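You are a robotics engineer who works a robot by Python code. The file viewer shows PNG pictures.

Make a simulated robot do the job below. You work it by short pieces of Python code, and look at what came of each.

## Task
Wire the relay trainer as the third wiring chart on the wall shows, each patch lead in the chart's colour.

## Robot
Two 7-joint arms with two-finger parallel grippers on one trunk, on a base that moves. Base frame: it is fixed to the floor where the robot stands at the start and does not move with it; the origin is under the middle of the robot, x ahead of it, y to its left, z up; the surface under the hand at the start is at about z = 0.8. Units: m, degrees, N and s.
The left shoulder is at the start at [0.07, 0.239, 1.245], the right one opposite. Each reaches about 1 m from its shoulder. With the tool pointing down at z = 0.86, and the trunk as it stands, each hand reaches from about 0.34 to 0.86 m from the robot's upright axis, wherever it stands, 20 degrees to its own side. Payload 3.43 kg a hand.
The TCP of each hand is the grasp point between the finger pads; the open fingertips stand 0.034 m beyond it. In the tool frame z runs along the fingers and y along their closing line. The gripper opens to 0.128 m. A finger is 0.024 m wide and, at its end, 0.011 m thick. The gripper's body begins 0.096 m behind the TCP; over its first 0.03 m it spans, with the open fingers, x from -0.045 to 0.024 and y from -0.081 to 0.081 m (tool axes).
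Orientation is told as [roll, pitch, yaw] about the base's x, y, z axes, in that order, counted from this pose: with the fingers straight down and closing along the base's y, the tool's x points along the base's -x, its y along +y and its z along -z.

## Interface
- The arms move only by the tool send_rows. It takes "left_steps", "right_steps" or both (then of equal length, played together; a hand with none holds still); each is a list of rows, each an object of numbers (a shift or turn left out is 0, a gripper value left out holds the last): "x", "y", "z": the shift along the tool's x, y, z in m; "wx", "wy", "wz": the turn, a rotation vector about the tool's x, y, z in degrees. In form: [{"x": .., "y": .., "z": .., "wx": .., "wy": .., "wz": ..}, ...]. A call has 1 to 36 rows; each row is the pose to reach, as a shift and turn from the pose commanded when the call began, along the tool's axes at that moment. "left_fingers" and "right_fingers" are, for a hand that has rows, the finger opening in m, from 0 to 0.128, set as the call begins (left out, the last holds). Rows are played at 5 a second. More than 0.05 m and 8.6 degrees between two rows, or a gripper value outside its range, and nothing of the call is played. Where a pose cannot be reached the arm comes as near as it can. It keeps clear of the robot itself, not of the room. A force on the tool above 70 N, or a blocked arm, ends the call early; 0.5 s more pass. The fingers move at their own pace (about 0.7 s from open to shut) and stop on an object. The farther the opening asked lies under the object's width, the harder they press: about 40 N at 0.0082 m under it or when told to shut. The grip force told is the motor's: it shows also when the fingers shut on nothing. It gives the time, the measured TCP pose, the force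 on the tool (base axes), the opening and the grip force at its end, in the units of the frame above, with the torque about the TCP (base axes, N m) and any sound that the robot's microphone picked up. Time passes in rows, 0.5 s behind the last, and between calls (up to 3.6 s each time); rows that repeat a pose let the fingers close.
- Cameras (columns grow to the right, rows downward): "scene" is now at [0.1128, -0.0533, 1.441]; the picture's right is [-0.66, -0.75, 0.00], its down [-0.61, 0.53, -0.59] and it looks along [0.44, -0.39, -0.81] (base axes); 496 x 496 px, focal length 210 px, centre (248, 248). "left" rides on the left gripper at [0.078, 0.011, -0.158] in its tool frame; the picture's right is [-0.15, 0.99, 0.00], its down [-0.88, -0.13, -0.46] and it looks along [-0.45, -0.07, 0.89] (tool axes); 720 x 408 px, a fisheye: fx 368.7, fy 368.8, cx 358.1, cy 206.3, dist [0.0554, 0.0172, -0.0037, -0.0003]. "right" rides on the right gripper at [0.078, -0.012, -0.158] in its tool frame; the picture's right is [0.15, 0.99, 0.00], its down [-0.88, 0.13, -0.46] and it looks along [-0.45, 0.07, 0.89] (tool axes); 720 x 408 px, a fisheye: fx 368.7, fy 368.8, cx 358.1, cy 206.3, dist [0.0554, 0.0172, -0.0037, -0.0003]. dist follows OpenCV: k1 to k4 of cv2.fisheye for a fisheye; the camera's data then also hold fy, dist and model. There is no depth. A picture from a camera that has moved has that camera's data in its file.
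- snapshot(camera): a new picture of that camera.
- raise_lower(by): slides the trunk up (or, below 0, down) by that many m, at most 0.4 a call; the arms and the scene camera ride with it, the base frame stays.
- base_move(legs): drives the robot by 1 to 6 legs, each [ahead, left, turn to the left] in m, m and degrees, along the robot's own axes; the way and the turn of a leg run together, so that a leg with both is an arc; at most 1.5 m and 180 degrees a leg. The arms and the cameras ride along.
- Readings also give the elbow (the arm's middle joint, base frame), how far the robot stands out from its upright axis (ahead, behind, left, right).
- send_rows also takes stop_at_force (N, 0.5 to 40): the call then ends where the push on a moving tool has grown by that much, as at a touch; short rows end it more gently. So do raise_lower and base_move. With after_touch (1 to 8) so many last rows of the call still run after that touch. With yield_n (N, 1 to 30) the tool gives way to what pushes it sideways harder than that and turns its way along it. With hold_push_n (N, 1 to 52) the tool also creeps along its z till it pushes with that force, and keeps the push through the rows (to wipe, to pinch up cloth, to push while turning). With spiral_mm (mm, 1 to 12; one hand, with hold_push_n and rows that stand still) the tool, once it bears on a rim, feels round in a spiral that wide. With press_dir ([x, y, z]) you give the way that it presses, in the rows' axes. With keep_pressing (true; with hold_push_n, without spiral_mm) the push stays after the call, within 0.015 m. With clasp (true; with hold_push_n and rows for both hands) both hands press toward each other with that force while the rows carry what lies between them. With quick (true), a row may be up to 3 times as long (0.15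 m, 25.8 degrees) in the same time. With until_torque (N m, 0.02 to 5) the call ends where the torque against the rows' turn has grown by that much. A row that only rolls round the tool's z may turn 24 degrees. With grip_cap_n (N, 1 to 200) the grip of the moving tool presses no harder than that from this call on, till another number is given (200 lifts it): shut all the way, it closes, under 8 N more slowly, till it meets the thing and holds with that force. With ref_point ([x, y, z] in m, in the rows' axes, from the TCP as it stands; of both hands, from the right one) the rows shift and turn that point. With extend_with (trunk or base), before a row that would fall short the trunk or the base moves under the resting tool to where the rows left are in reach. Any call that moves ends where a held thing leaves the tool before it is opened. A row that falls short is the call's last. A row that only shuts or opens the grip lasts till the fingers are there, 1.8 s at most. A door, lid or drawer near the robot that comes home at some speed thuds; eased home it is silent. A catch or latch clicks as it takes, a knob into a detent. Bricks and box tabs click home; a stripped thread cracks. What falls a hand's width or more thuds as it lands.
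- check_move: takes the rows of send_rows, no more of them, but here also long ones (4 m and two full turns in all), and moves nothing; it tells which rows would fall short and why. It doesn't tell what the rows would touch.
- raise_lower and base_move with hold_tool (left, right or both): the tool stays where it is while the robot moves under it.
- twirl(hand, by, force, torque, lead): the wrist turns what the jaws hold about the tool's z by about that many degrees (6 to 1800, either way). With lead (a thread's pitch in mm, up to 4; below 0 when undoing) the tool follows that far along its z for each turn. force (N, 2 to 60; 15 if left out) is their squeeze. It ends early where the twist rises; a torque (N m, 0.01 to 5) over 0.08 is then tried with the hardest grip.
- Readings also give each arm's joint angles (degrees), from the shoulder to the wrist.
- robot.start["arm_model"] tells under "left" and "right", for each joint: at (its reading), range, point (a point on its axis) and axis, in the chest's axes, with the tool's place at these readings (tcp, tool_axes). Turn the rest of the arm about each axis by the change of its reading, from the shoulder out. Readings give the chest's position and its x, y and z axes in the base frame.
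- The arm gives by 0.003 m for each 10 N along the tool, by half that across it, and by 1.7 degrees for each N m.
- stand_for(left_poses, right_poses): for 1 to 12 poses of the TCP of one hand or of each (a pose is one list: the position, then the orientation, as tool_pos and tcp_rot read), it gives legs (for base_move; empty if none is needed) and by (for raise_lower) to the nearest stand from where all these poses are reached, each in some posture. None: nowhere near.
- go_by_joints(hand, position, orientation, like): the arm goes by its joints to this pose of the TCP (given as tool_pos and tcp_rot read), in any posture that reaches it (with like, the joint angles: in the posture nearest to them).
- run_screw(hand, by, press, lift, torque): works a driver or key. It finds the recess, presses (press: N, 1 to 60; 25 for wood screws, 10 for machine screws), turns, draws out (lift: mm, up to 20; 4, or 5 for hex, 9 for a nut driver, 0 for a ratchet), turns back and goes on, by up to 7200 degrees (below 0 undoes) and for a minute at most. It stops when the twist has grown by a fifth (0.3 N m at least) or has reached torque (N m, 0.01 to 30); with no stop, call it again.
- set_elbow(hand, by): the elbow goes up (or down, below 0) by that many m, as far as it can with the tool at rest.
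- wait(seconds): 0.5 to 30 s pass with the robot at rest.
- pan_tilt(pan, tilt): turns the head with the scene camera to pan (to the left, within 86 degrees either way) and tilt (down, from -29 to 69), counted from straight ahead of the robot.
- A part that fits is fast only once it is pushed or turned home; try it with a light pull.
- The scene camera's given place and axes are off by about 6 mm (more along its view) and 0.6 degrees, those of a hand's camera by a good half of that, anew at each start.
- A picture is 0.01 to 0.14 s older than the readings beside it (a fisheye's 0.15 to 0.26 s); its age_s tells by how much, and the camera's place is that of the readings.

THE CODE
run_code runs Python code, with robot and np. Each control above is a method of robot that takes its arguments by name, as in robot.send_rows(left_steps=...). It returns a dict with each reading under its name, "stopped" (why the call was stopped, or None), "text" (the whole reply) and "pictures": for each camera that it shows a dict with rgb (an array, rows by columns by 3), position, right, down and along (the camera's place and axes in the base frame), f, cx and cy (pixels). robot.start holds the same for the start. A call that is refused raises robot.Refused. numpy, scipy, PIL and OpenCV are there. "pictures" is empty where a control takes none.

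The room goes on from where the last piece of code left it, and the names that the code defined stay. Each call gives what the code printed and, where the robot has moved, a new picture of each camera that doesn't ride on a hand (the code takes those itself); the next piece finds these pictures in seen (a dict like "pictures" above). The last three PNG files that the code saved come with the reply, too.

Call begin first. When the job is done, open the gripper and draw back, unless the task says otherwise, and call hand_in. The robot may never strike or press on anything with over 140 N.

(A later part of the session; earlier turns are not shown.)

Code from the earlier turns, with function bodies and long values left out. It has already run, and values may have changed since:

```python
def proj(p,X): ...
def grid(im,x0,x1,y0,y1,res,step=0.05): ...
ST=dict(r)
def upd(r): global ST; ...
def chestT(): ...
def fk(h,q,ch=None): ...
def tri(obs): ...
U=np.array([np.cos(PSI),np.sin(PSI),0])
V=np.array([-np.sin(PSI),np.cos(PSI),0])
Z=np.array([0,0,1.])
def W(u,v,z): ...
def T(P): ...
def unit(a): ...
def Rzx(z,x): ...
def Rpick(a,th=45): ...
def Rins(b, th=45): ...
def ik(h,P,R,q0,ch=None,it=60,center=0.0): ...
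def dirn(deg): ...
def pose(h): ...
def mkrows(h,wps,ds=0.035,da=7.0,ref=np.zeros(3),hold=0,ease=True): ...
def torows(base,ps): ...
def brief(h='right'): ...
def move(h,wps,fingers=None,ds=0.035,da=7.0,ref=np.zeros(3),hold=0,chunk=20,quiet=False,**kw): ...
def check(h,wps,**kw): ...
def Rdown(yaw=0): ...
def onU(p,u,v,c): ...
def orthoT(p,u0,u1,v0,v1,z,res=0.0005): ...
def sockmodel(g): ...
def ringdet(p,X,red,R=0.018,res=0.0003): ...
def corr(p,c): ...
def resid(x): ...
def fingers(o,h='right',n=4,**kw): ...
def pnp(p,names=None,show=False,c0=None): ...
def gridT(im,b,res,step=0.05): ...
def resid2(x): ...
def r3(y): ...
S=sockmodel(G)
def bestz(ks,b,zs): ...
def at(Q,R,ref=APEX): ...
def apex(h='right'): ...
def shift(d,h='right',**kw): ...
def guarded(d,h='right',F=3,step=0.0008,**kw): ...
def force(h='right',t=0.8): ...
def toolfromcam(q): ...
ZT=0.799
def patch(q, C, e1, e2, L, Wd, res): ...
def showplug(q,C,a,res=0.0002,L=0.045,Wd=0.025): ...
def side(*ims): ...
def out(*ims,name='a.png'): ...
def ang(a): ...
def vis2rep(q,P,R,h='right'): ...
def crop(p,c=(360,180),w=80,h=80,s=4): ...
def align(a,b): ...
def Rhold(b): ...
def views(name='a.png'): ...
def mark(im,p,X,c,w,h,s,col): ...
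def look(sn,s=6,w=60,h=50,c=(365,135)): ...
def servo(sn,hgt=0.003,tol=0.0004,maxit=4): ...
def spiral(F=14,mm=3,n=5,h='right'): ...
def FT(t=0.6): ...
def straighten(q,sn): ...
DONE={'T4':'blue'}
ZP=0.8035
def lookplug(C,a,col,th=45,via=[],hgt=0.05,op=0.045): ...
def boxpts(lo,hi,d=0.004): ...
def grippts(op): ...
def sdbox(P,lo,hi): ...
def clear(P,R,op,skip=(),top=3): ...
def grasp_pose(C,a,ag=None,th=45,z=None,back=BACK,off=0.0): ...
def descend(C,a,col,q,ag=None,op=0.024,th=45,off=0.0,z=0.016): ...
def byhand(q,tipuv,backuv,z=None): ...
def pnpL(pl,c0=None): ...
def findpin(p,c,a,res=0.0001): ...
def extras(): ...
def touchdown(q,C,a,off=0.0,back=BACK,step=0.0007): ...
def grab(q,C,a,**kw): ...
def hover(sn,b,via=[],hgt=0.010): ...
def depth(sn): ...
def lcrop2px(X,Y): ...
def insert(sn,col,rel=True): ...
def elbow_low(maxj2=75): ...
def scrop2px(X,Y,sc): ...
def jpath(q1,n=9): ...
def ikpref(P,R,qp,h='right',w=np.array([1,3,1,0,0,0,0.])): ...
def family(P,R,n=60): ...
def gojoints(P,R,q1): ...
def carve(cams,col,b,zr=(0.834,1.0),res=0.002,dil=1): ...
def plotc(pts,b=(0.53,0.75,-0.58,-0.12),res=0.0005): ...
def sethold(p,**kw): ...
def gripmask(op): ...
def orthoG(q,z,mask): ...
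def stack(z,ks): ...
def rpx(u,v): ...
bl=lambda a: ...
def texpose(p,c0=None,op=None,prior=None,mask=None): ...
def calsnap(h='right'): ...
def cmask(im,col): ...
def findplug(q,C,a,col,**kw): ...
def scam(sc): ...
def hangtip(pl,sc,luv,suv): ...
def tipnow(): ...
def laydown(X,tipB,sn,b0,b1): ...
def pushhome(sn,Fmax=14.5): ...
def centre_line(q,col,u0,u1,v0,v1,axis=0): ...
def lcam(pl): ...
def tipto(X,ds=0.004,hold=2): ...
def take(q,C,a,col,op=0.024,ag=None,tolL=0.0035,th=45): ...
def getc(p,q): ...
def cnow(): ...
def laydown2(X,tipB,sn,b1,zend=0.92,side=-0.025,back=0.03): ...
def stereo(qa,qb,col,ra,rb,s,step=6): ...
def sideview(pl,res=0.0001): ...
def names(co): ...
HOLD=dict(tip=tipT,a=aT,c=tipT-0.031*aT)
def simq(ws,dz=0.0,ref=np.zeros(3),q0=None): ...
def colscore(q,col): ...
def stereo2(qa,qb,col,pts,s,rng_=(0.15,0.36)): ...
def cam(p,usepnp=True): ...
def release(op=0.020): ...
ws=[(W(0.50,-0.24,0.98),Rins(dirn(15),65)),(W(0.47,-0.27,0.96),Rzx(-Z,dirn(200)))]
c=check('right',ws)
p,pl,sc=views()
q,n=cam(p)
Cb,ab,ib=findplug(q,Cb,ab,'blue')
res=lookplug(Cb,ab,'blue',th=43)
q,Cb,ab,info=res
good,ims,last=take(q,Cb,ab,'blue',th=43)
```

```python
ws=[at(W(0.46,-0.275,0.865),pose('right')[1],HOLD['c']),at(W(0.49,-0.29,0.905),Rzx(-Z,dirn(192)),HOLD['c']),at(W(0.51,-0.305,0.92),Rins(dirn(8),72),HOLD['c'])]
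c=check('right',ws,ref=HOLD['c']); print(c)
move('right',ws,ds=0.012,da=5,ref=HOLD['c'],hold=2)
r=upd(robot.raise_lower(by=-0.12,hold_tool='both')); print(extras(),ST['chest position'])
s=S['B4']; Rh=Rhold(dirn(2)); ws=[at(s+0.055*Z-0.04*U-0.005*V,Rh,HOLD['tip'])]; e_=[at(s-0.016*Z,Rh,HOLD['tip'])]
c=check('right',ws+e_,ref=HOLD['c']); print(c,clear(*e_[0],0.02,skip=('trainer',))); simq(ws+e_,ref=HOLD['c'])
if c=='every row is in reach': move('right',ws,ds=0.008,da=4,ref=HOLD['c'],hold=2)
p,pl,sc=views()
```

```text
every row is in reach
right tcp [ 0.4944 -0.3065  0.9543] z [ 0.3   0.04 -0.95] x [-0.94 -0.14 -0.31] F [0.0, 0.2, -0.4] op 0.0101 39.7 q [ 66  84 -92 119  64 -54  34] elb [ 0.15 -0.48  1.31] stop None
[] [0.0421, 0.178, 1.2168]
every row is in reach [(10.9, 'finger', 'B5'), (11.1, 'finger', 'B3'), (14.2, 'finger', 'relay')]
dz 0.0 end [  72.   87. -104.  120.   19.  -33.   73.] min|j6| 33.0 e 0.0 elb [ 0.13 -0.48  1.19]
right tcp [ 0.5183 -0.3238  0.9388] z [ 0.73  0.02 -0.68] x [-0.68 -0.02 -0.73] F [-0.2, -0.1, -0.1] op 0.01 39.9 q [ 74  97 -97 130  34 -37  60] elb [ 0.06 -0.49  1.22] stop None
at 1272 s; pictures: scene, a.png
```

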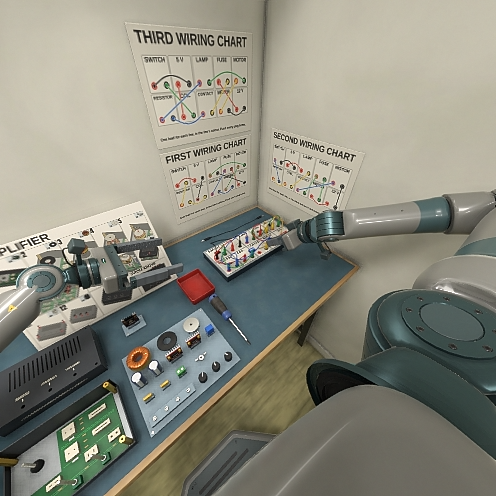

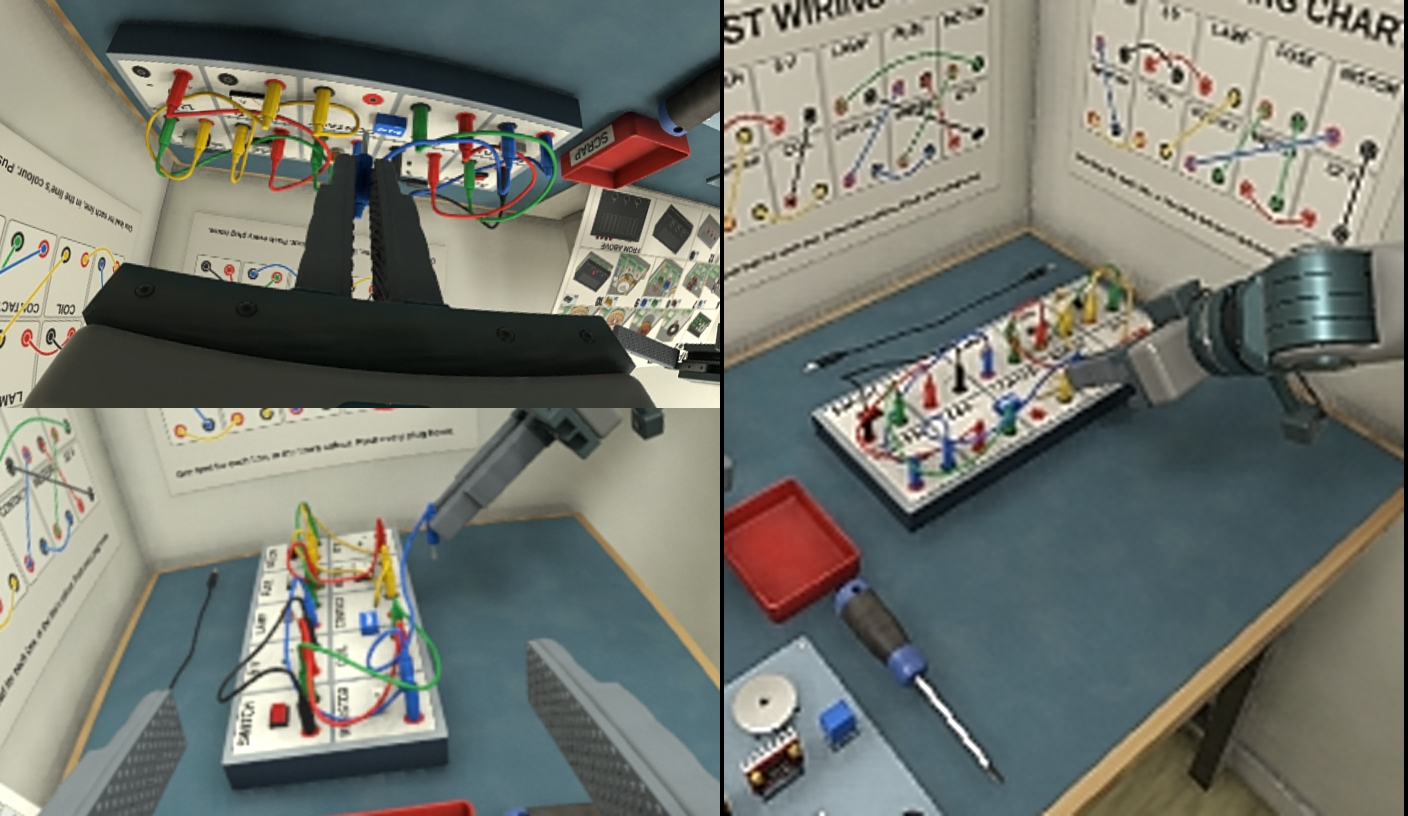

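```python
move('right',[at(s+0.035*Z-0.008*U-0.002*V,Rh,HOLD['tip']),at(s+0.011*Z+0.002*U,Rh,HOLD['tip'])],ds=0.005,ref=HOLD['c'],hold=3)
q,tip,ax,im=servo('B4',0.003,tol=0.0005); pl=calsnap('left'); out(q['rgb'],im); out(crop(pl,(380,130),70,80,4),name='b.png')
```

```text
right tcp [ 0.559  -0.3181  0.896 ] z [ 0.73  0.02 -0.68] x [-0.68 -0.02 -0.73] F [0.9, 0.3, -0.2] op 0.01 39.6 q [ 71  89 -99 123  26 -35  67] elb [ 0.12 -0.48  1.2 ] stop None
n 22 tip-socket mm [-1.  -1.2  8.8] axis [-0.005 -0.    -1.   ]
n 21 tip-socket mm [-0.4 -0.6  3.4] axis [-0.004 -0.001 -1.   ]
n 21 tip-socket mm [-0.2  0.4  3. ] axis [-0.004 -0.001 -1.   ]
at 1277 s; pictures: scene, a.png, b.png
```

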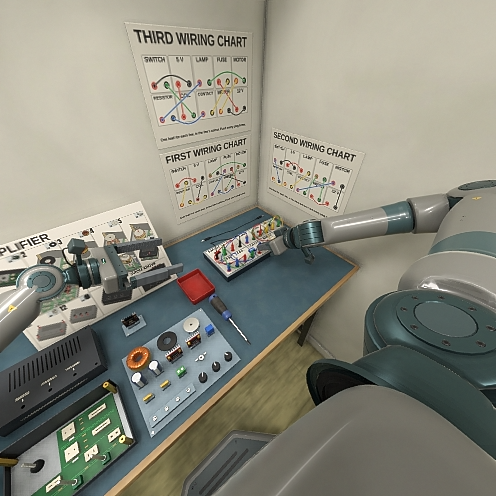

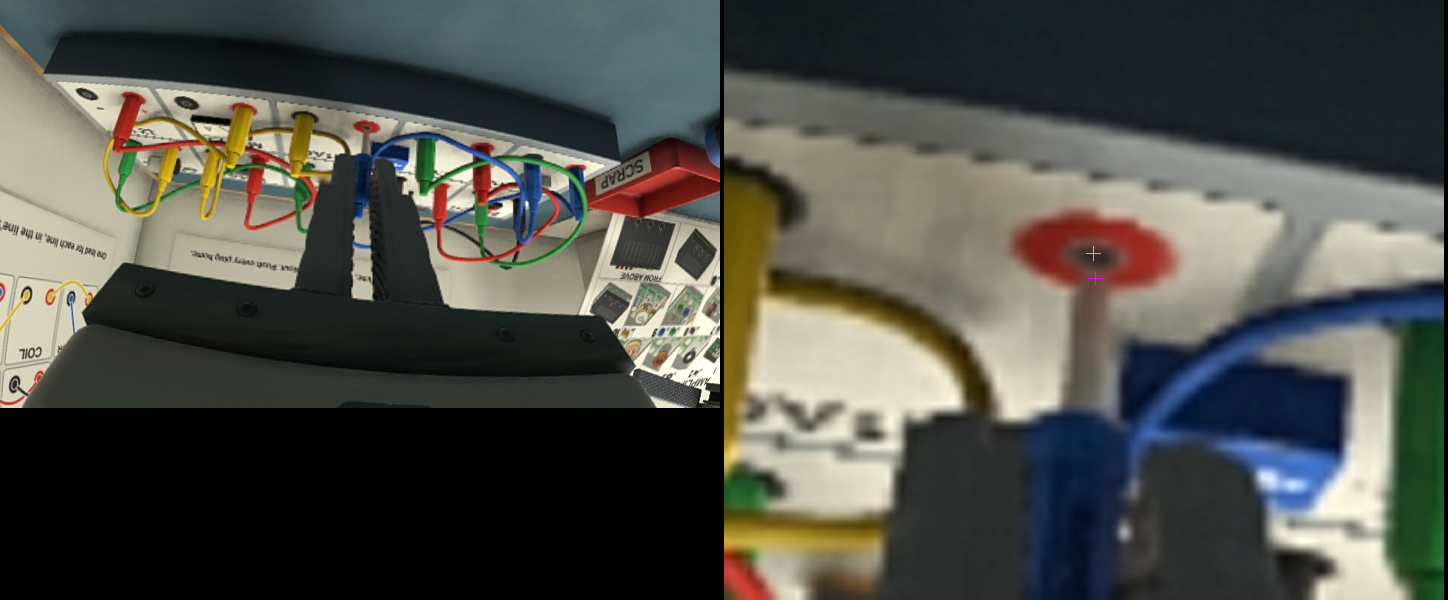

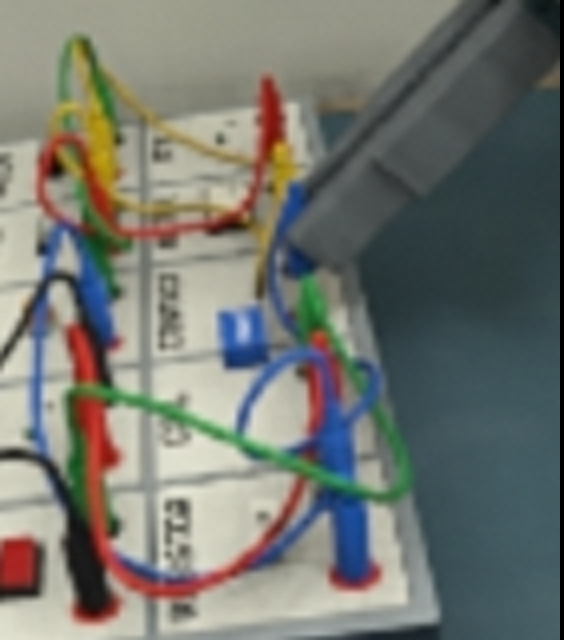

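```python
r=guarded(-0.0135*Z,F=7,step=0.0007); print(FT(0.5))
q,tip,ax,im=look('B4'); pl=calsnap('left'); out(im,crop(pl,(380,130),50,50,6))
```

```text
guarded: [] moved [-0.0006 -0.0021 -0.011 ] F [-3.7, -1.1, 3.2]
[-2.9 -1.9  3. ]
n 16 tip-socket mm [-0.7  0.1 -9.2] axis [-0.004 -0.003 -1.   ]
at 1282 s; pictures: scene, a.png
```

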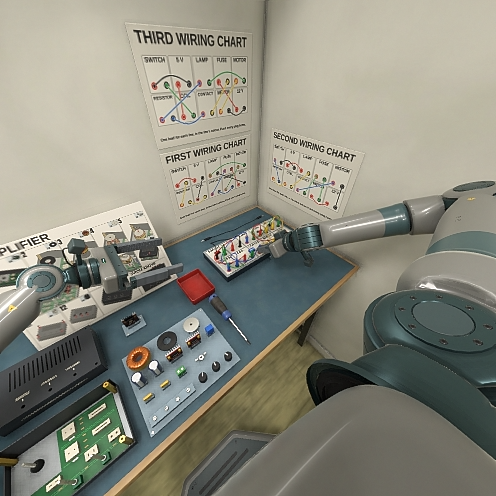

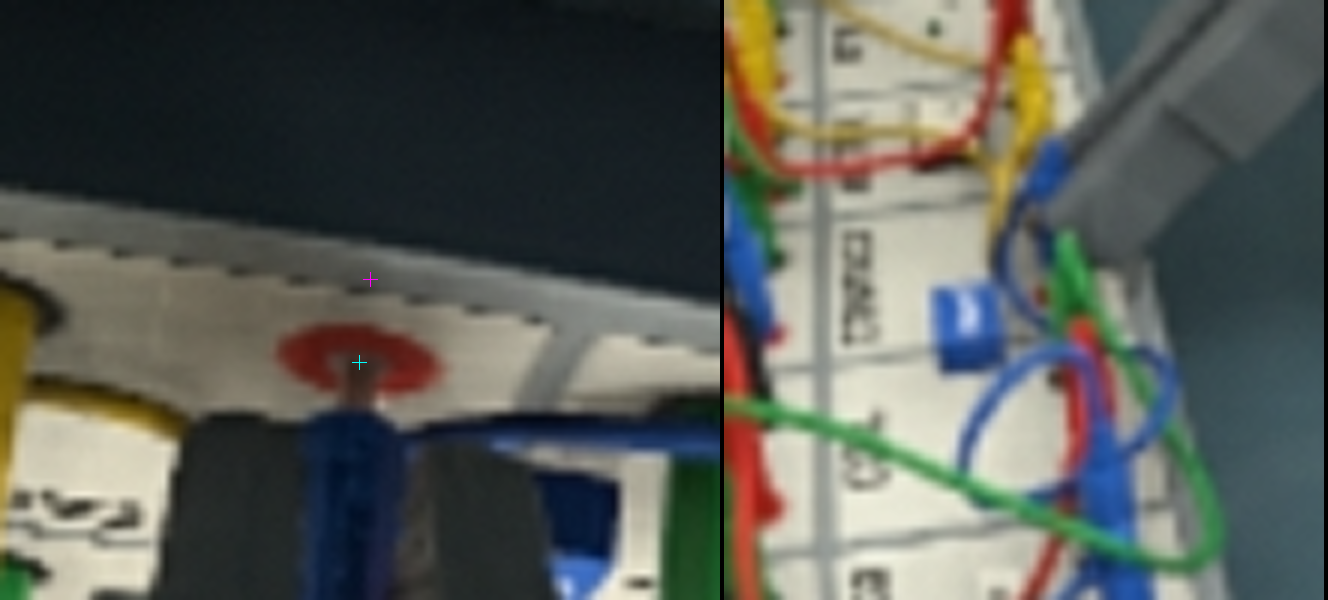

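```python
shift(W(-0.0004,-0.0006,0)-W(0,0,0),hold=2,quiet=True); print(FT(0.5))
dz,snapped,q=pushhome('B4'); im=crop(q,(365,150),60,50,4)
if snapped and dz<-14.5: DONE['B4']='blue'; release()
brief(); p,pl,sc=views(); out(im,name='b.png')
```

```text
[-1.7 -0.4  2.8]
  push: -10.6/6N -11.8/10N -12.7/11N -14.8/10N -16.4/10N* -16.5/13N -16.5/16N snap True lat [-0.4  0.2] [-4.6 -2.  16. ] n 15
  unloaded [-2.3 -1.7  3.9] [ -0.4   0.2 -16.5]
right tcp [ 0.5087 -0.3193  0.9546] z [ 0.73  0.03 -0.68] x [-0.68 -0.02 -0.73] F [-0.1, 0.0, 1.0] op 0.0199 0.0 q [ 70  98 -92 132  36 -38  59] elb [ 0.06 -0.48  1.23] stop None
at 1298 s; pictures: scene, a.png, b.png
```

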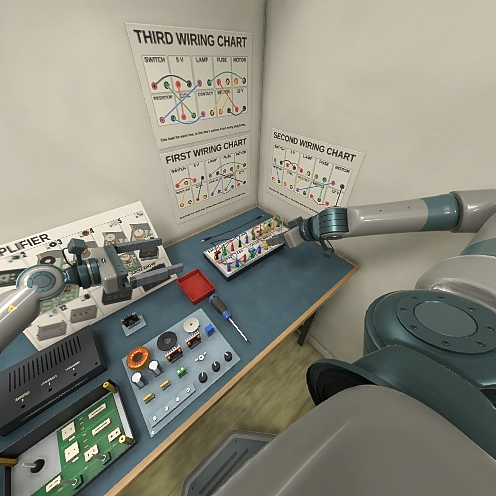

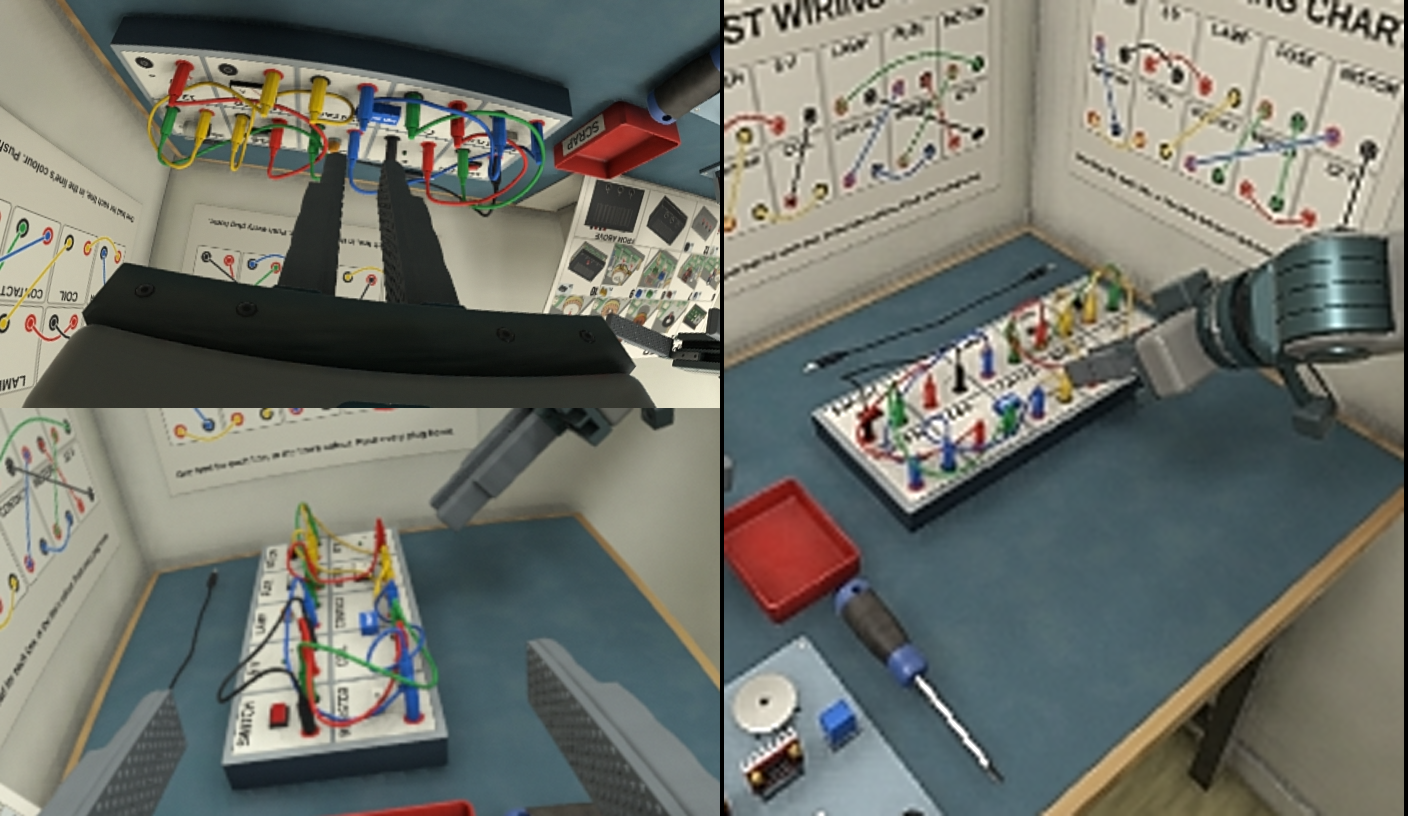

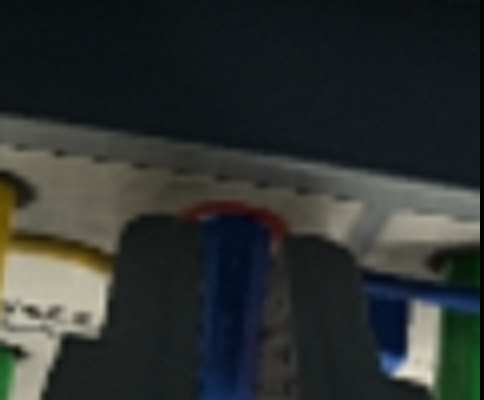

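```python
move('right',[(W(0.53,-0.33,1.01),Rins(dirn(0),65))],ds=0.02)
CR,aR=W(0.809,-0.518,ZP),dirn(-90); CL,aL=W(0.804,-0.215,ZP),dirn(90)
def simq2(ws,dz=0.0,du=0.0,ref=np.zeros(3)):
    Rc,pc=chestT(); ch=(Rc,pc+dz*Z+du*U); q=np.array(ST['right_joint angles'],float)
    P,R=pose('right'); q,e,m=ik('right',P,R,q,ch); em=0
    for P,R in mkrows('right',ws,0.02,5,ref):
        q,e,m=ik('right',P,R,q,ch); em=max(em,e)
    pts=fk('right',q,ch)[2]; print('dz',dz,'du',du,'end',q.round(0),'emax',round(em,4),'elb',T(pts[3]).round(2),'wrist',T(pts[5]).round(2)); return q
for nm,C_,a_,y in (('right plug',CR,aR,90),('left plug',CL,aL,-90)):
    ws=[(W(0.68,-0.38,1.02),Rins(dirn(y/2),80)),(C_+0.15*Z-0.06*a_-0.02*U,Rpick(a_,15)),at(C_+0.09*Z-0.02*a_,Rpick(a_,45)),grasp_pose(C_,a_)]
    print(nm,clear(*ws[-1],0.024),check('right',ws)[:300])
    for du in (0,0.07): simq2(ws,0,du)
```

```text
right tcp [ 0.5303 -0.3307  1.0106] z [ 0.42  0.   -0.91] x [-0.91  0.   -0.42] F [0.6, -0.6, 0.5] op 0.0199 0.0 q [ 76  89 -74 121  77 -71  35] elb [ 0.13 -0.48  1.22] stop None
right plug [(28.0, 'body', 'backwall'), (34.0, 'body', 'fuse'), (34.8, 'body', 'trainer')] right hand would fall short: row 14, 15, 16, 17, 18, 19, 20, 21, 22, 23 (row 14: the arm is stretched; short by 0.003 m and 1.0 degrees; no clear posture reaches the last pose from here; it does with the base 0.1 m ahead and 0.0 to the left and the trunk moved by -0.15; with extend_with the robot lo
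dz 0 du 0 end [  81.   27. -147.   24.   98.  -60.  -79.] emax 0.0408 elb [ 0.47 -0.23  1.13] wrist [ 0.76 -0.32  1.  ]
dz 0 du 0.07 end [ 73.  39. -95.  40.  47. -76. -75.] emax 0.0 elb [ 0.49 -0.3   1.11] wrist [ 0.81 -0.33  1.  ]
left plug [(25.7, 'body', 'lamp'), (33.0, 'body', 'backwall'), (34.8, 'body', 'trainer')] right hand would fall short: row 17, 18, 19, 20, 21, 22, 23 (row 17: joint 4 at its end (1 is at the shoulder); short by 0.005 m and 3.0 degrees; no clear posture reaches the last pose from here; it does with the base 0.1 m ahead and 0.0 to the left and the trunk moved by -0.15; it does with the too
dz 0 du 0 end [  65.   29.  -21.   19.   70. -100.   70.] emax 0.0636 elb [ 0.44 -0.25  1.08] wrist [ 0.75 -0.38  1.02]
dz 0 du 0.07 end [ 69.  31. -60.  10. 109. -95.  63.] emax 0.0011 elb [ 0.52 -0.25  1.09] wrist [ 0.8 -0.4  1. ]
at 1299 s; pictures: scene
```

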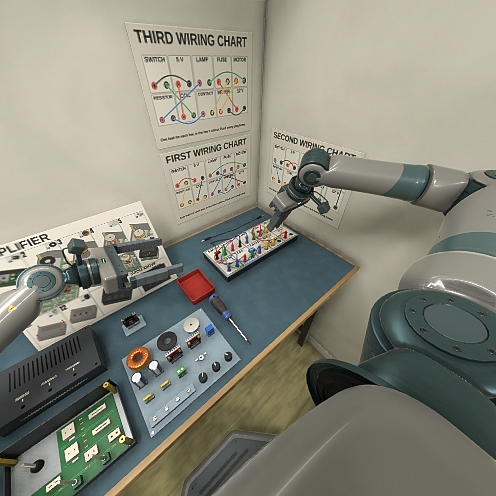

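```python
r=upd(robot.base_move(legs=[[0.07,0,0]],hold_tool='left')); print(extras(),ST['robot x, y, heading'],T(np.array(ST['chest position']))); brief(); brief('left')
ws=[(W(0.70,-0.39,1.02),Rins(dirn(45),80)),(CR+0.15*Z-0.06*aR-0.02*U,Rpick(aR,15))]
print(check('right',ws+[at(CR+0.09*Z-0.02*aR,Rpick(aR,45)),grasp_pose(CR,aR)])[:300]); print([clear(*w,0.045,top=2) for w in ws])
```

```text
[] [0.107, 0.1744, -7.2] [0.0891 0.1825 1.2179]
right tcp [ 0.6012 -0.3313  1.0105] z [ 0.42  0.   -0.91] x [-0.91  0.   -0.42] F [-0.2, 0.6, 0.5] op 0.0199 0.0 q [ 76  89 -74 121  77 -70  35] elb [ 0.19 -0.48  1.22] stop None
left tcp [0.6189 0.0385 1.0118] z [ 0.01 -0.96 -0.27] x [ 0.   -0.27  0.96] F [-0.4, 0.2, 0.0] op 0.1279 0.1 q [ 60  26 -72 109 -88  30 -28] elb [0.51 0.59 1.03] stop None
every row is in reach
[[(100.6, 'cam', 'sidewall'), (114.7, 'finger', 'T5')], [(48.0, 'body', 'backwall'), (83.6, 'finger', 'motor')]]
at 1301 s; pictures: scene
```

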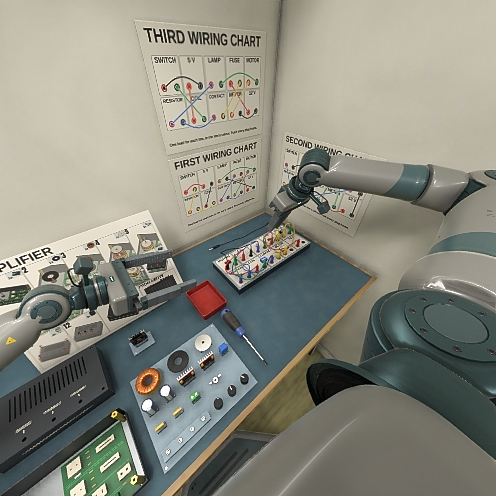

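```python
move('right',ws,ds=0.02,da=6,hold=3,fingers=0.045); print(ST['stands out'])
p=calsnap(); q,n=cam(p); print(n)
CR,aR,iR=findplug(q,CR,aR,'black'); print(T(CR),ang(aR),iR); out(p['rgb'],showplug(q,CR,aR))
```

```text
right tcp [ 0.7901 -0.4567  0.952 ] z [-0.   -0.26 -0.97] x [-0.   -0.97  0.26] F [0.4, -0.2, -0.1] op 0.0446 0.1 q [ 85  51 -85  53  72 -90 -88] elb [ 0.45 -0.37  1.19] stop None
[0.77, 0.299, 0.473, 0.692]
18
[ 0.8084 -0.5173  0.8035] -89.46799386304254 (np.float64(0.030670749926663313), np.float64(0.010714038076210665))
at 1306 s; pictures: scene, a.png
```

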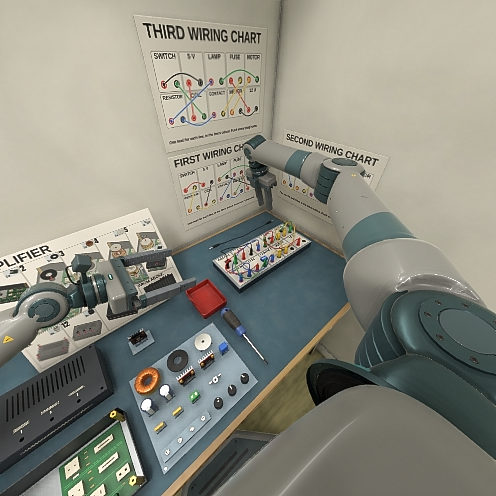

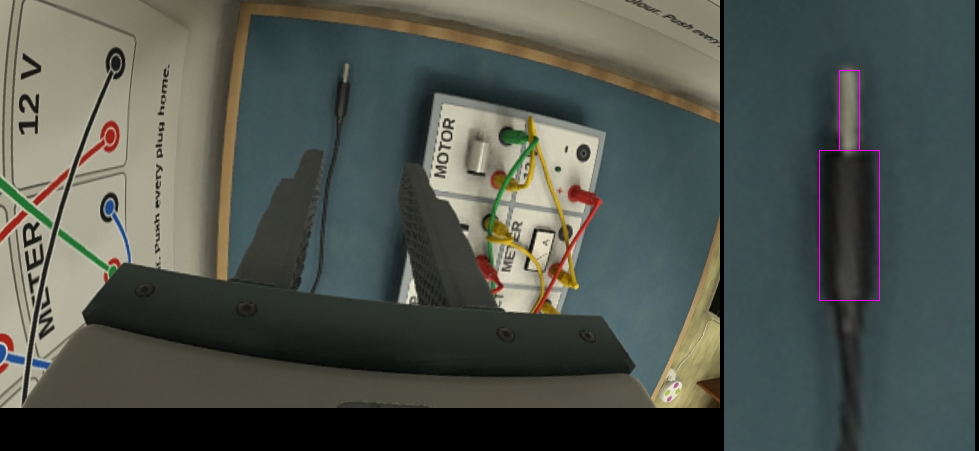

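```python
res=lookplug(CR,aR,'black',th=45)
q,CR,aR,info=res; cl=clear(*grasp_pose(CR,aR),0.024); print(cl); im0=showplug(q,CR,aR)
if cl[0][0]>15 and info is not None:
    good,ims,last=take(q,CR,aR,'black',th=45); print(good); out(im0,*ims); brief()
```

```text
right tcp [ 0.8078 -0.4815  0.8867] z [ 0.01 -0.7  -0.71] x [ 0.01 -0.71  0.7 ] F [0.4, -0.5, 0.7] op 0.0446 0.0 q [ 79  45 -95  54  47 -85 -73] elb [ 0.47 -0.34  1.15] stop None
look 10 [ 0.809  -0.5177  0.8035] -89.7 [0.0297 0.0116] out 0.698
[(28.3, 'body', 'backwall'), (33.6, 'body', 'fuse'), (34.8, 'body', 'trainer')]
relook 10 [ 0.8091 -0.5178  0.8035] -89.6 [0.0296 0.0109] apex-want mm [1.5 0.4 6.7]
  guarded: ["stopped in row 18 (right hand): the force on the tool changed by as much as was asked; the commanded pose now lies on the row's line, as far along as the tool got"] moved [-0.0003  0.0001 -0.0103] F [0.7, -0.2, 0.0]
  touch: n 11 apex vis [ 0.8087 -0.5115  0.801 ] rep [ 0.8092 -0.5106  0.8005]
  hold: pin 16.6..31.4 y 0.1 c [-0.005   0.      0.0369] a [ 0.7108 -0.      0.7034] op 0.0097
True
right tcp [ 0.8083 -0.4947  0.8521] z [ 0.   -0.7  -0.71] x [ 0.   -0.71  0.7 ] F [0.0, -0.4, -0.8] op 0.0097 40.1 q [ 76  43 -96  48  48 -80 -73] elb [ 0.48 -0.32  1.13] stop None
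at 1317 s; pictures: scene, a.png
```

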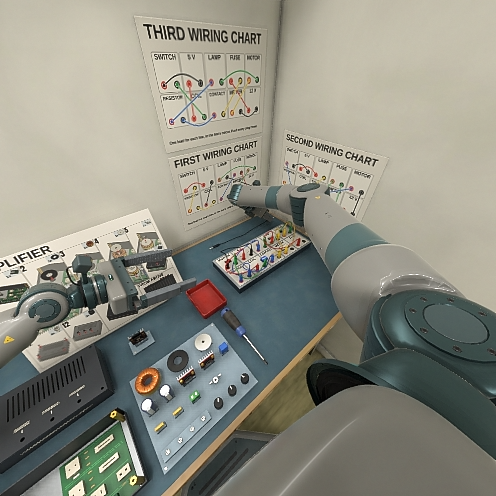

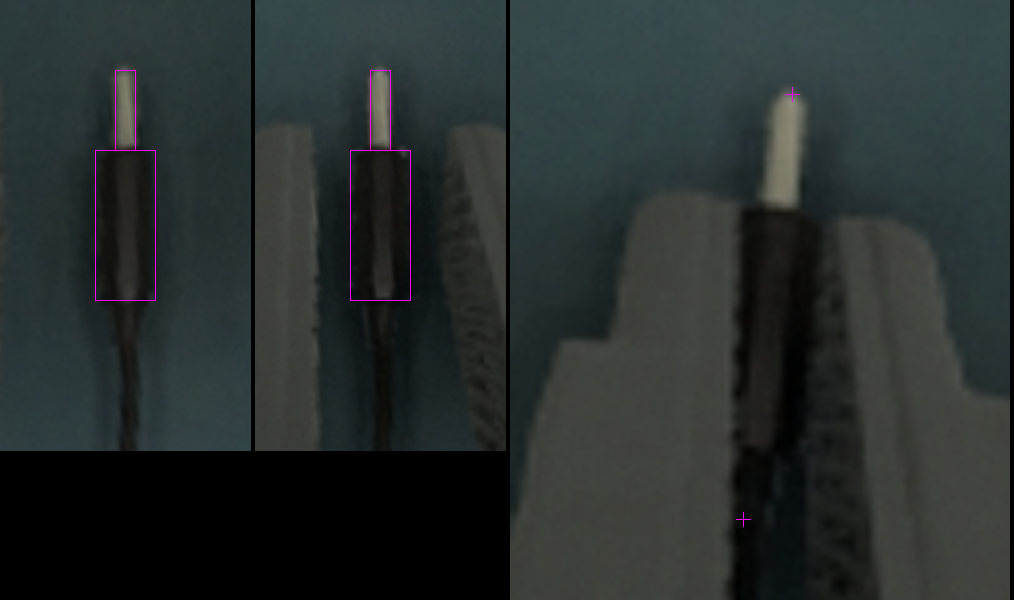

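```python
ws=[at(W(0.80,-0.49,0.89),Rpick(aR,32),HOLD['c']),at(W(0.79,-0.43,0.99),Rins(dirn(80),88),HOLD['c']),at(W(0.785,-0.39,1.08),Rins(dirn(50),75),HOLD['c']),at(W(0.77,-0.37,1.15),Rins(dirn(25),68),HOLD['c']),at(W(0.745,-0.37,1.21),Rins(dirn(10),66),HOLD['c'])]
c=check('right',ws,ref=HOLD['c']); print(c)
print(min([clear(*w,0.01,top=1)[0] for w in mkrows('right',ws,0.02,6,HOLD['c'])])); 
for i in range(1,6): simq2(ws[:i],ref=HOLD['c'])
```

```text
every row is in reach
(30.7, 'body', 'backwall')
dz 0.0 du 0.0 end [ 83.  48. -91.  54.  58. -86. -81.] emax 0.0 elb [ 0.46 -0.35  1.17] wrist [ 0.8  -0.35  1.12]
dz 0.0 du 0.0 end [ 90.  48. -77.  39.  82. -98. -90.] emax 0.0 elb [ 0.46 -0.35  1.22] wrist [ 0.79 -0.44  1.26]
dz 0.0 du 0.0 end [  93.   56.  -70.   54.   90. -100.  -51.] emax 0.0 elb [ 0.42 -0.39  1.24] wrist [ 0.74 -0.45  1.34]
dz 0.0 du 0.0 end [ 96.  63. -66.  73.  90. -97. -15.] emax 0.0 elb [ 0.37 -0.42  1.25] wrist [ 0.67 -0.42  1.4 ]
dz 0.0 du 0.0 end [ 101.   65.  -65.   80.   86. -101.    4.] emax 0.0 elb [ 0.36 -0.43  1.26] wrist [ 0.63 -0.39  1.46]
at 1317 s; pictures: scene
```

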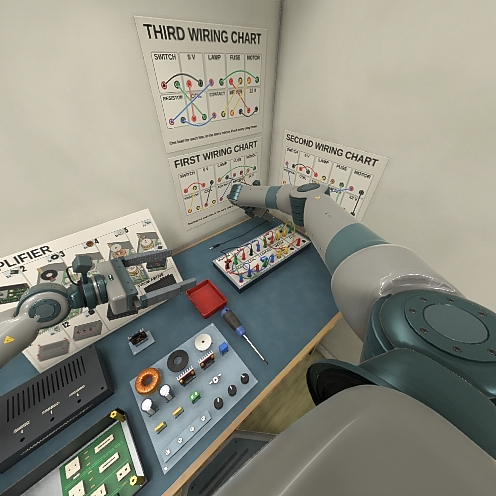

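```python
move('right',ws,ds=0.010,da=4,ref=HOLD['c'],hold=4); print(FT(1.5),ST['stands out'])
p,pl,sc=views()
```

```text
right tcp [ 0.7247 -0.3722  1.2411] z [ 0.4   0.07 -0.91] x [-0.9  -0.16 -0.41] F [-0.1, 0.2, -0.6] op 0.0096 39.9 q [ 102   66  -66   81   87 -101    5] elb [ 0.35 -0.43  1.27] stop None
[-0.1 -0.1 -0.3] [0.667, 0.299, 0.473, 0.693]
at 1332 s; pictures: scene, a.png
```

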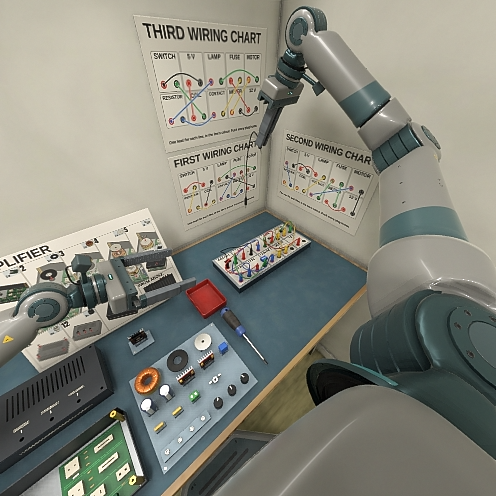

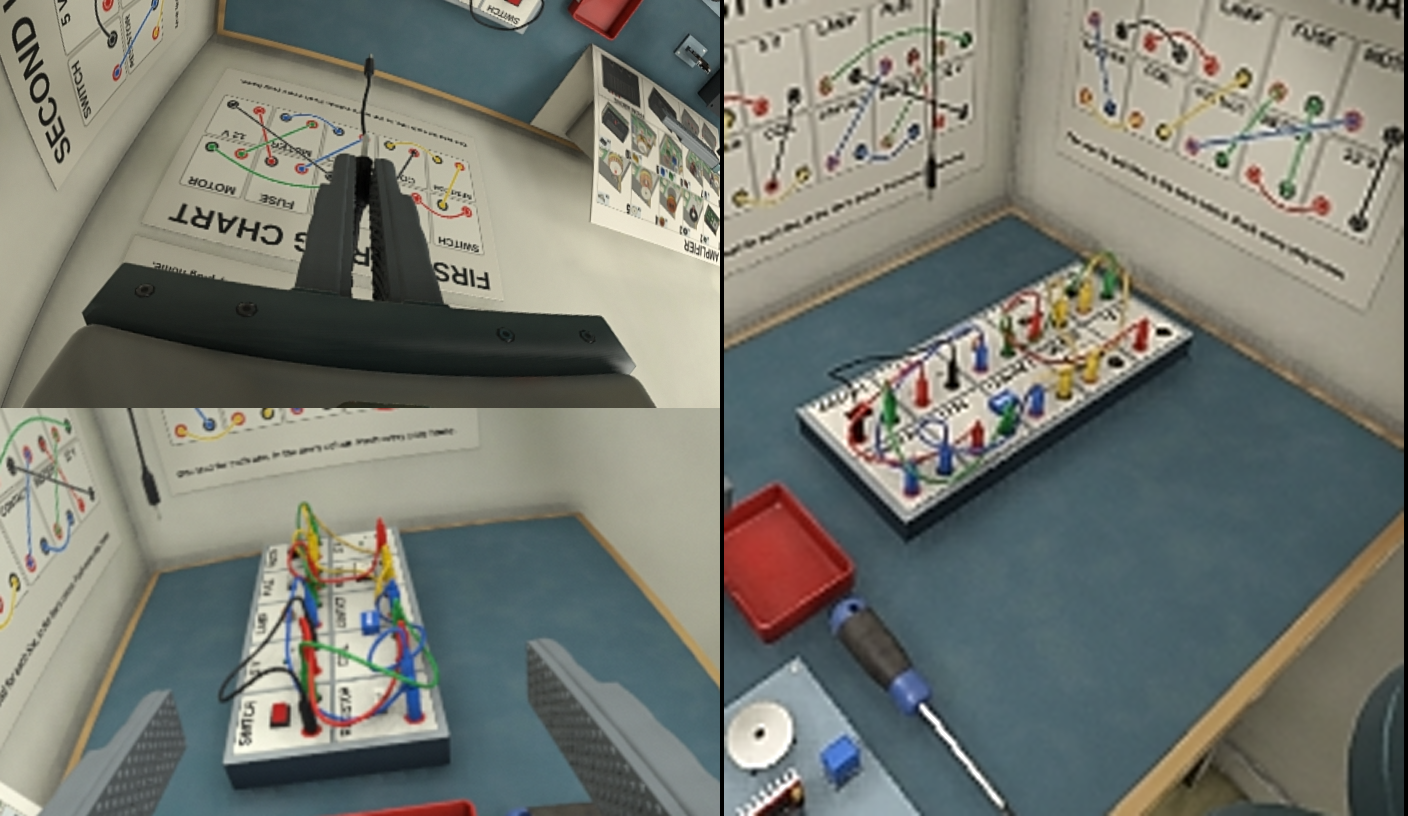

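```python
shift(0.015*Z,quiet=True,ds=0.01)
r=upd(robot.base_move(legs=[[-0.07,0,0]],hold_tool='left')); print(extras(),T(np.array(ST['chest position'])))
r=upd(robot.raise_lower(by=0.08,hold_tool='both')); print(extras(),T(np.array(ST['chest position']))); brief()
ws=[(W(0.52,-0.39,1.25),Rins(dirn(8),68)),(W(0.42,-0.42,1.23),Rins(dirn(5),70)),(W(0.34,-0.43,1.15),Rins(dirn(3),70))]
c=check('right',ws); print(c); simq2(ws)
if c=='every row is in reach': move('right',ws,ds=0.012,hold=6); print(FT(2.0),ST['stands out'])
p,pl,sc=views()
```

```text
[] [0.0211 0.1834 1.2104]
[] [0.0221 0.1819 1.2861]
right tcp [ 0.6561 -0.372   1.2564] z [ 0.4   0.07 -0.91] x [-0.9  -0.16 -0.41] F [0.6, 0.1, -0.5] op 0.0096 39.8 q [ 95  69 -66  87  87 -94   7] elb [ 0.26 -0.45  1.32] stop None
every row is in reach
dz 0.0 du 0.0 end [ 93. 115. -76. 124.  96. -84.   6.] emax 0.0 elb [-0.07 -0.46  1.29] wrist [ 0.26 -0.43  1.37]
right tcp [ 0.3386 -0.4295  1.1502] z [ 0.34  0.02 -0.94] x [-0.94 -0.05 -0.34] F [0.4, -0.2, 0.1] op 0.0096 40.0 q [ 92 116 -76 125  96 -83   6] elb [-0.07 -0.46  1.3 ] stop None
[-0.3  0.  -0.2] [0.686, 0.299, 0.44, 0.709]
at 1348 s; pictures: scene, a.png
```

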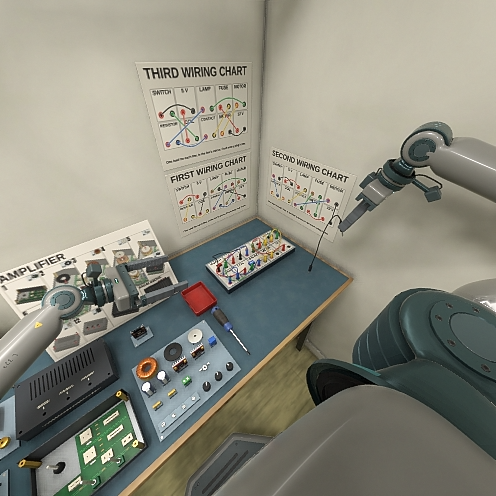

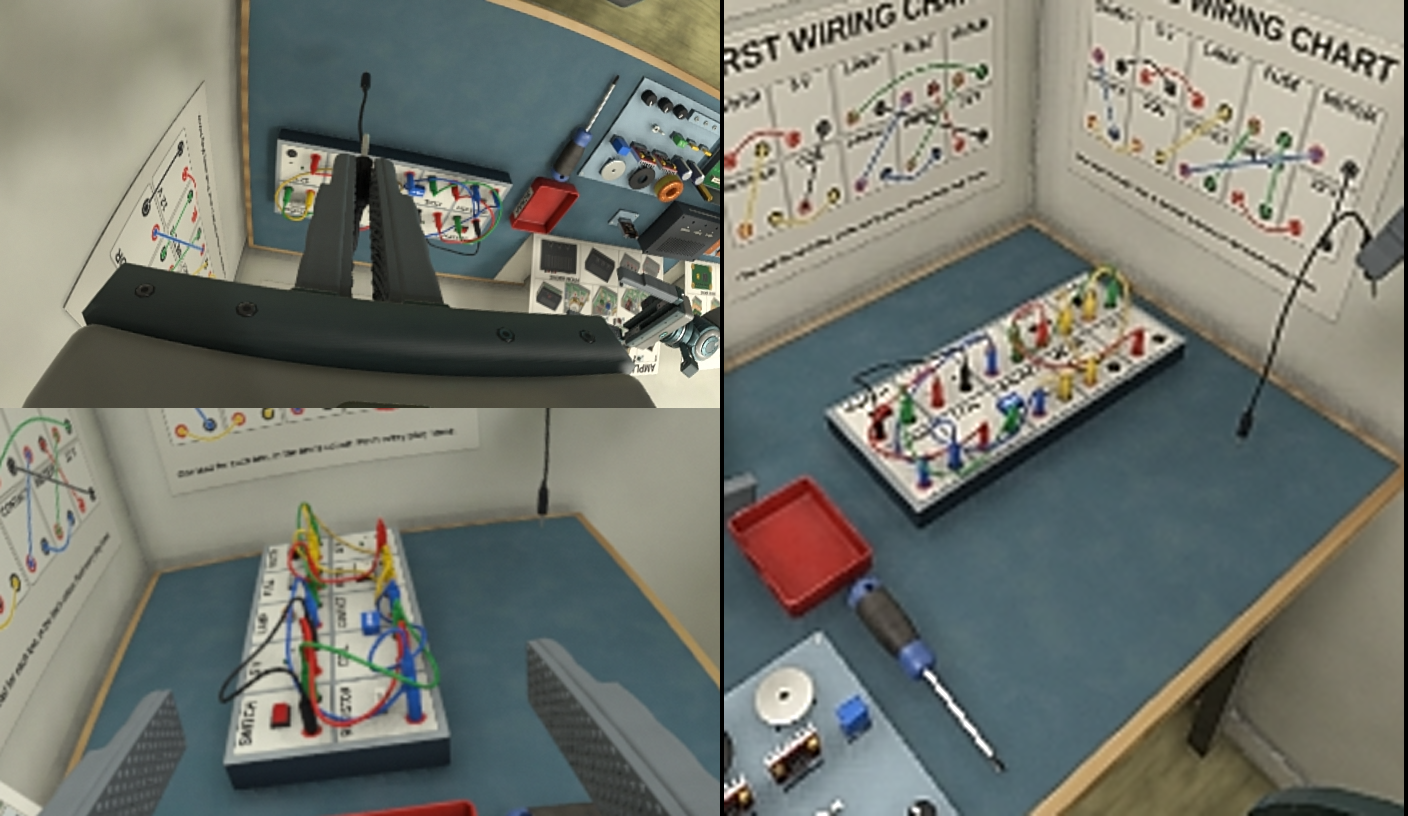

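```python
X=hangtip(pl,sc,(542,528),(1240,447)); off=X-cnow(); print(T(off)); Ra=pose('right')[1]
tipB=W(0.385,-0.43,ZT); A=tipB-off; d=unit(np.r_[(S['B7']-tipB)[:2],0]); print(T(A),ang(d))
Rh=Rhold(dirn(0)); s=S['B7']
w1=[at(A+0.025*Z,Ra,HOLD['c'])]
w2=[at(A+0.006*Z,Ra,HOLD['c']),at(A-0.003*Z+0.005*d,Ra,HOLD['c']),at(A-0.028*Z+0.05*d-0.005*V,Ra,HOLD['c']),at(W(0.455,-0.455,0.985),Rins(dirn(3),62),HOLD['c']),at(W(0.52,-0.455,0.935),Rins(dirn(2),55),HOLD['c'])]
w3=[at(s+0.04*Z-0.03*U-0.015*V,Rh,HOLD['tip']),at(s-0.016*Z,Rh,HOLD['tip'])]
c=check('right',w1+w2,ref=HOLD['c']); print(c); simq(w1+w2,ref=HOLD['c']); simq(w1+w2+w3,-0.09,ref=HOLD['c']); print(clear(*w3[1],0.02,skip=('trainer',),top=4))
if c=='every row is in reach':
    move('right',w1,ds=0.008,da=3,ref=HOLD['c'],hold=6)
    move('right',w2,ds=0.010,da=3,ref=HOLD['c'],hold=3)
    r=upd(robot.raise_lower(by=-0.09,hold_tool='both')); print(extras(),ST['chest position']); brief()
p,pl,sc=views(); qa,n=cam(p); print(n)
```

```text
hanging tip [ 0.4072 -0.4299  0.8529] [array([0.8, 0.9]), array([ 0. , -0.5])]
[ 0.0512 -0.0013 -0.2643]
[ 0.3338 -0.4287  1.0633] -0.4416900459710794
every row is in reach
dz 0.0 end [  89.   99. -112.  108.   75.  -35.   13.] min|j6| 35.0 e 0.0 elb [ 0.05 -0.48  1.28]
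dz -0.09 end [  86.   93. -113.  107.   51.  -23.   40.] min|j6| 23.0 e 0.0 elb [ 0.09 -0.48  1.19]
[(10.9, 'finger', 'B8'), (11.1, 'finger', 'B6'), (16.2, 'finger', 'meter'), (49.1, 'finger', 'B5')]
right tcp [ 0.319  -0.4293  1.1208] z [ 0.34  0.02 -0.94] x [-0.94 -0.05 -0.34] F [-0.6, 0.2, 0.3] op 0.0096 39.6 q [ 91 120 -80 127  94 -79   4] elb [-0.1  -0.45  1.29] stop None
right tcp [ 0.4945 -0.4553  0.9637] z [ 0.57  0.02 -0.82] x [-0.82 -0.03 -0.57] F [-0.5, -0.7, -0.5] op 0.0096 40.2 q [  85  100 -106  109   76  -35   13] elb [ 0.04 -0.48  1.28] stop None
[] [0.0426, 0.179, 1.1954]
right tcp [ 0.4945 -0.4551  0.9639] z [ 0.57  0.02 -0.82] x [-0.82 -0.03 -0.57] F [0.3, 0.6, -0.5] op 0.0096 39.7 q [ 92 103 -97 112  82 -50   9] elb [ 0.02 -0.48  1.19] stop None
24
at 1359 s; pictures: scene, a.png
```

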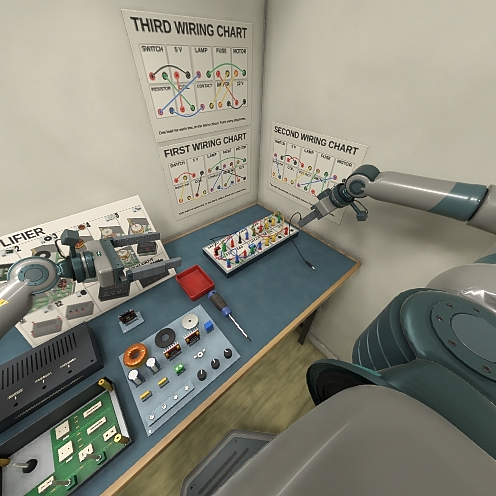

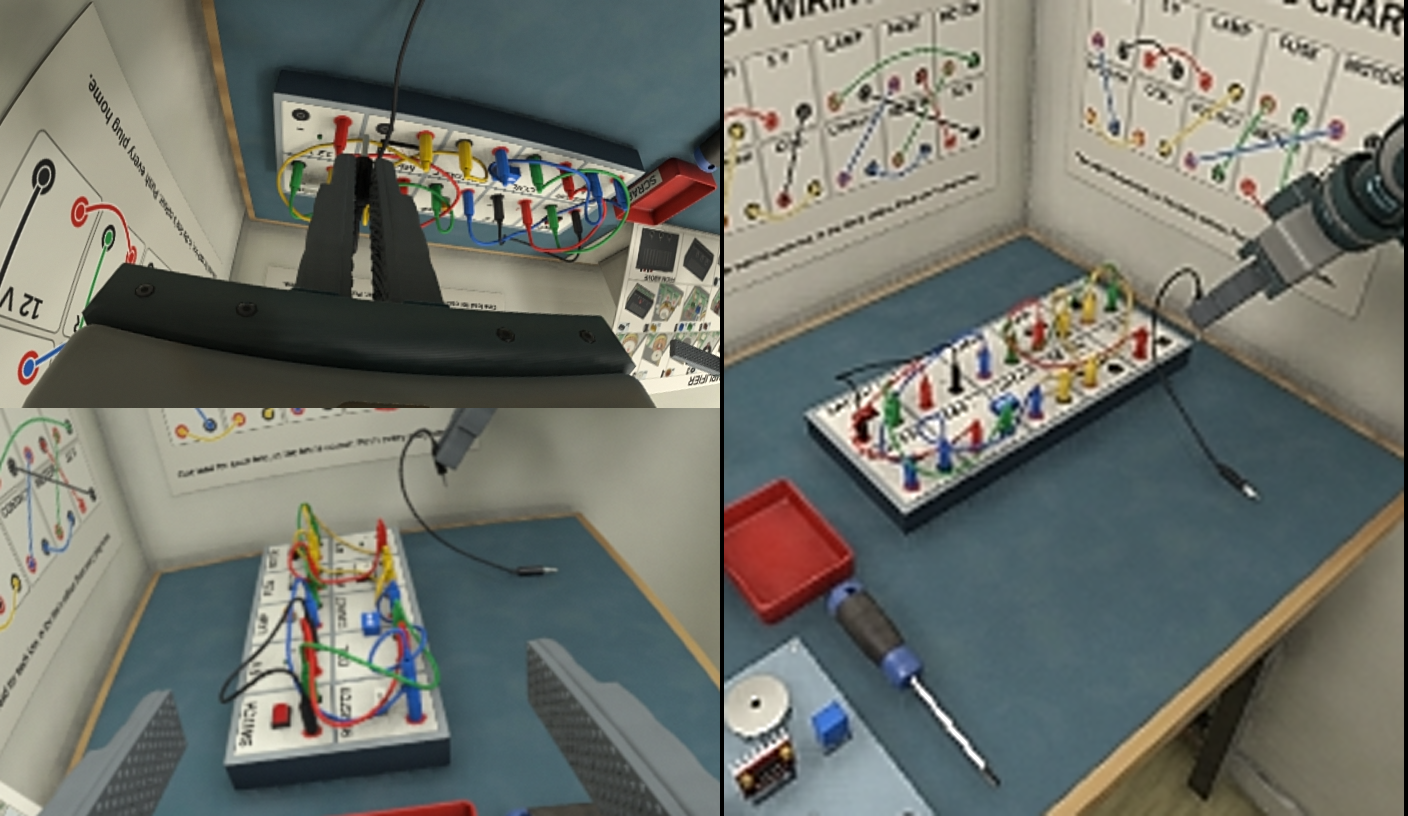

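```python
Rh=Rhold(dirn(8))
w3=[at(s+0.045*Z-0.04*U-0.02*V,Rh,HOLD['tip']),at(s+0.02*Z-0.018*U-0.011*V,Rh,HOLD['tip'])]
print([clear(*w,0.01,skip=('trainer',),top=1) for w in w3+[at(s-0.016*Z,Rh,HOLD['tip'])]])
move('right',w3,ds=0.006,da=3,ref=HOLD['c'],hold=3)
q,tip,ax,im=look('B7'); pl=calsnap('left'); out(q['rgb'],im); out(crop(pl,(380,100),70,70,4),name='b.png')
```

```text
[[(52.1, 'finger', 'B8')], [(20.8, 'finger', 'B8')], [(15.5, 'finger', 'B8')]]
right tcp [ 0.5393 -0.4485  0.9051] z [ 0.71  0.1  -0.7 ] x [-0.7  -0.09 -0.71] F [0.5, -0.6, 0.6] op 0.0096 40.1 q [  88   99 -108  106   83  -26    2] elb [ 0.05 -0.48  1.18] stop None
n 18 tip-socket mm [-21.3 -13.9  17.1] axis [-0.007  0.002 -1.   ]
at 1363 s; pictures: scene, a.png, b.png
```

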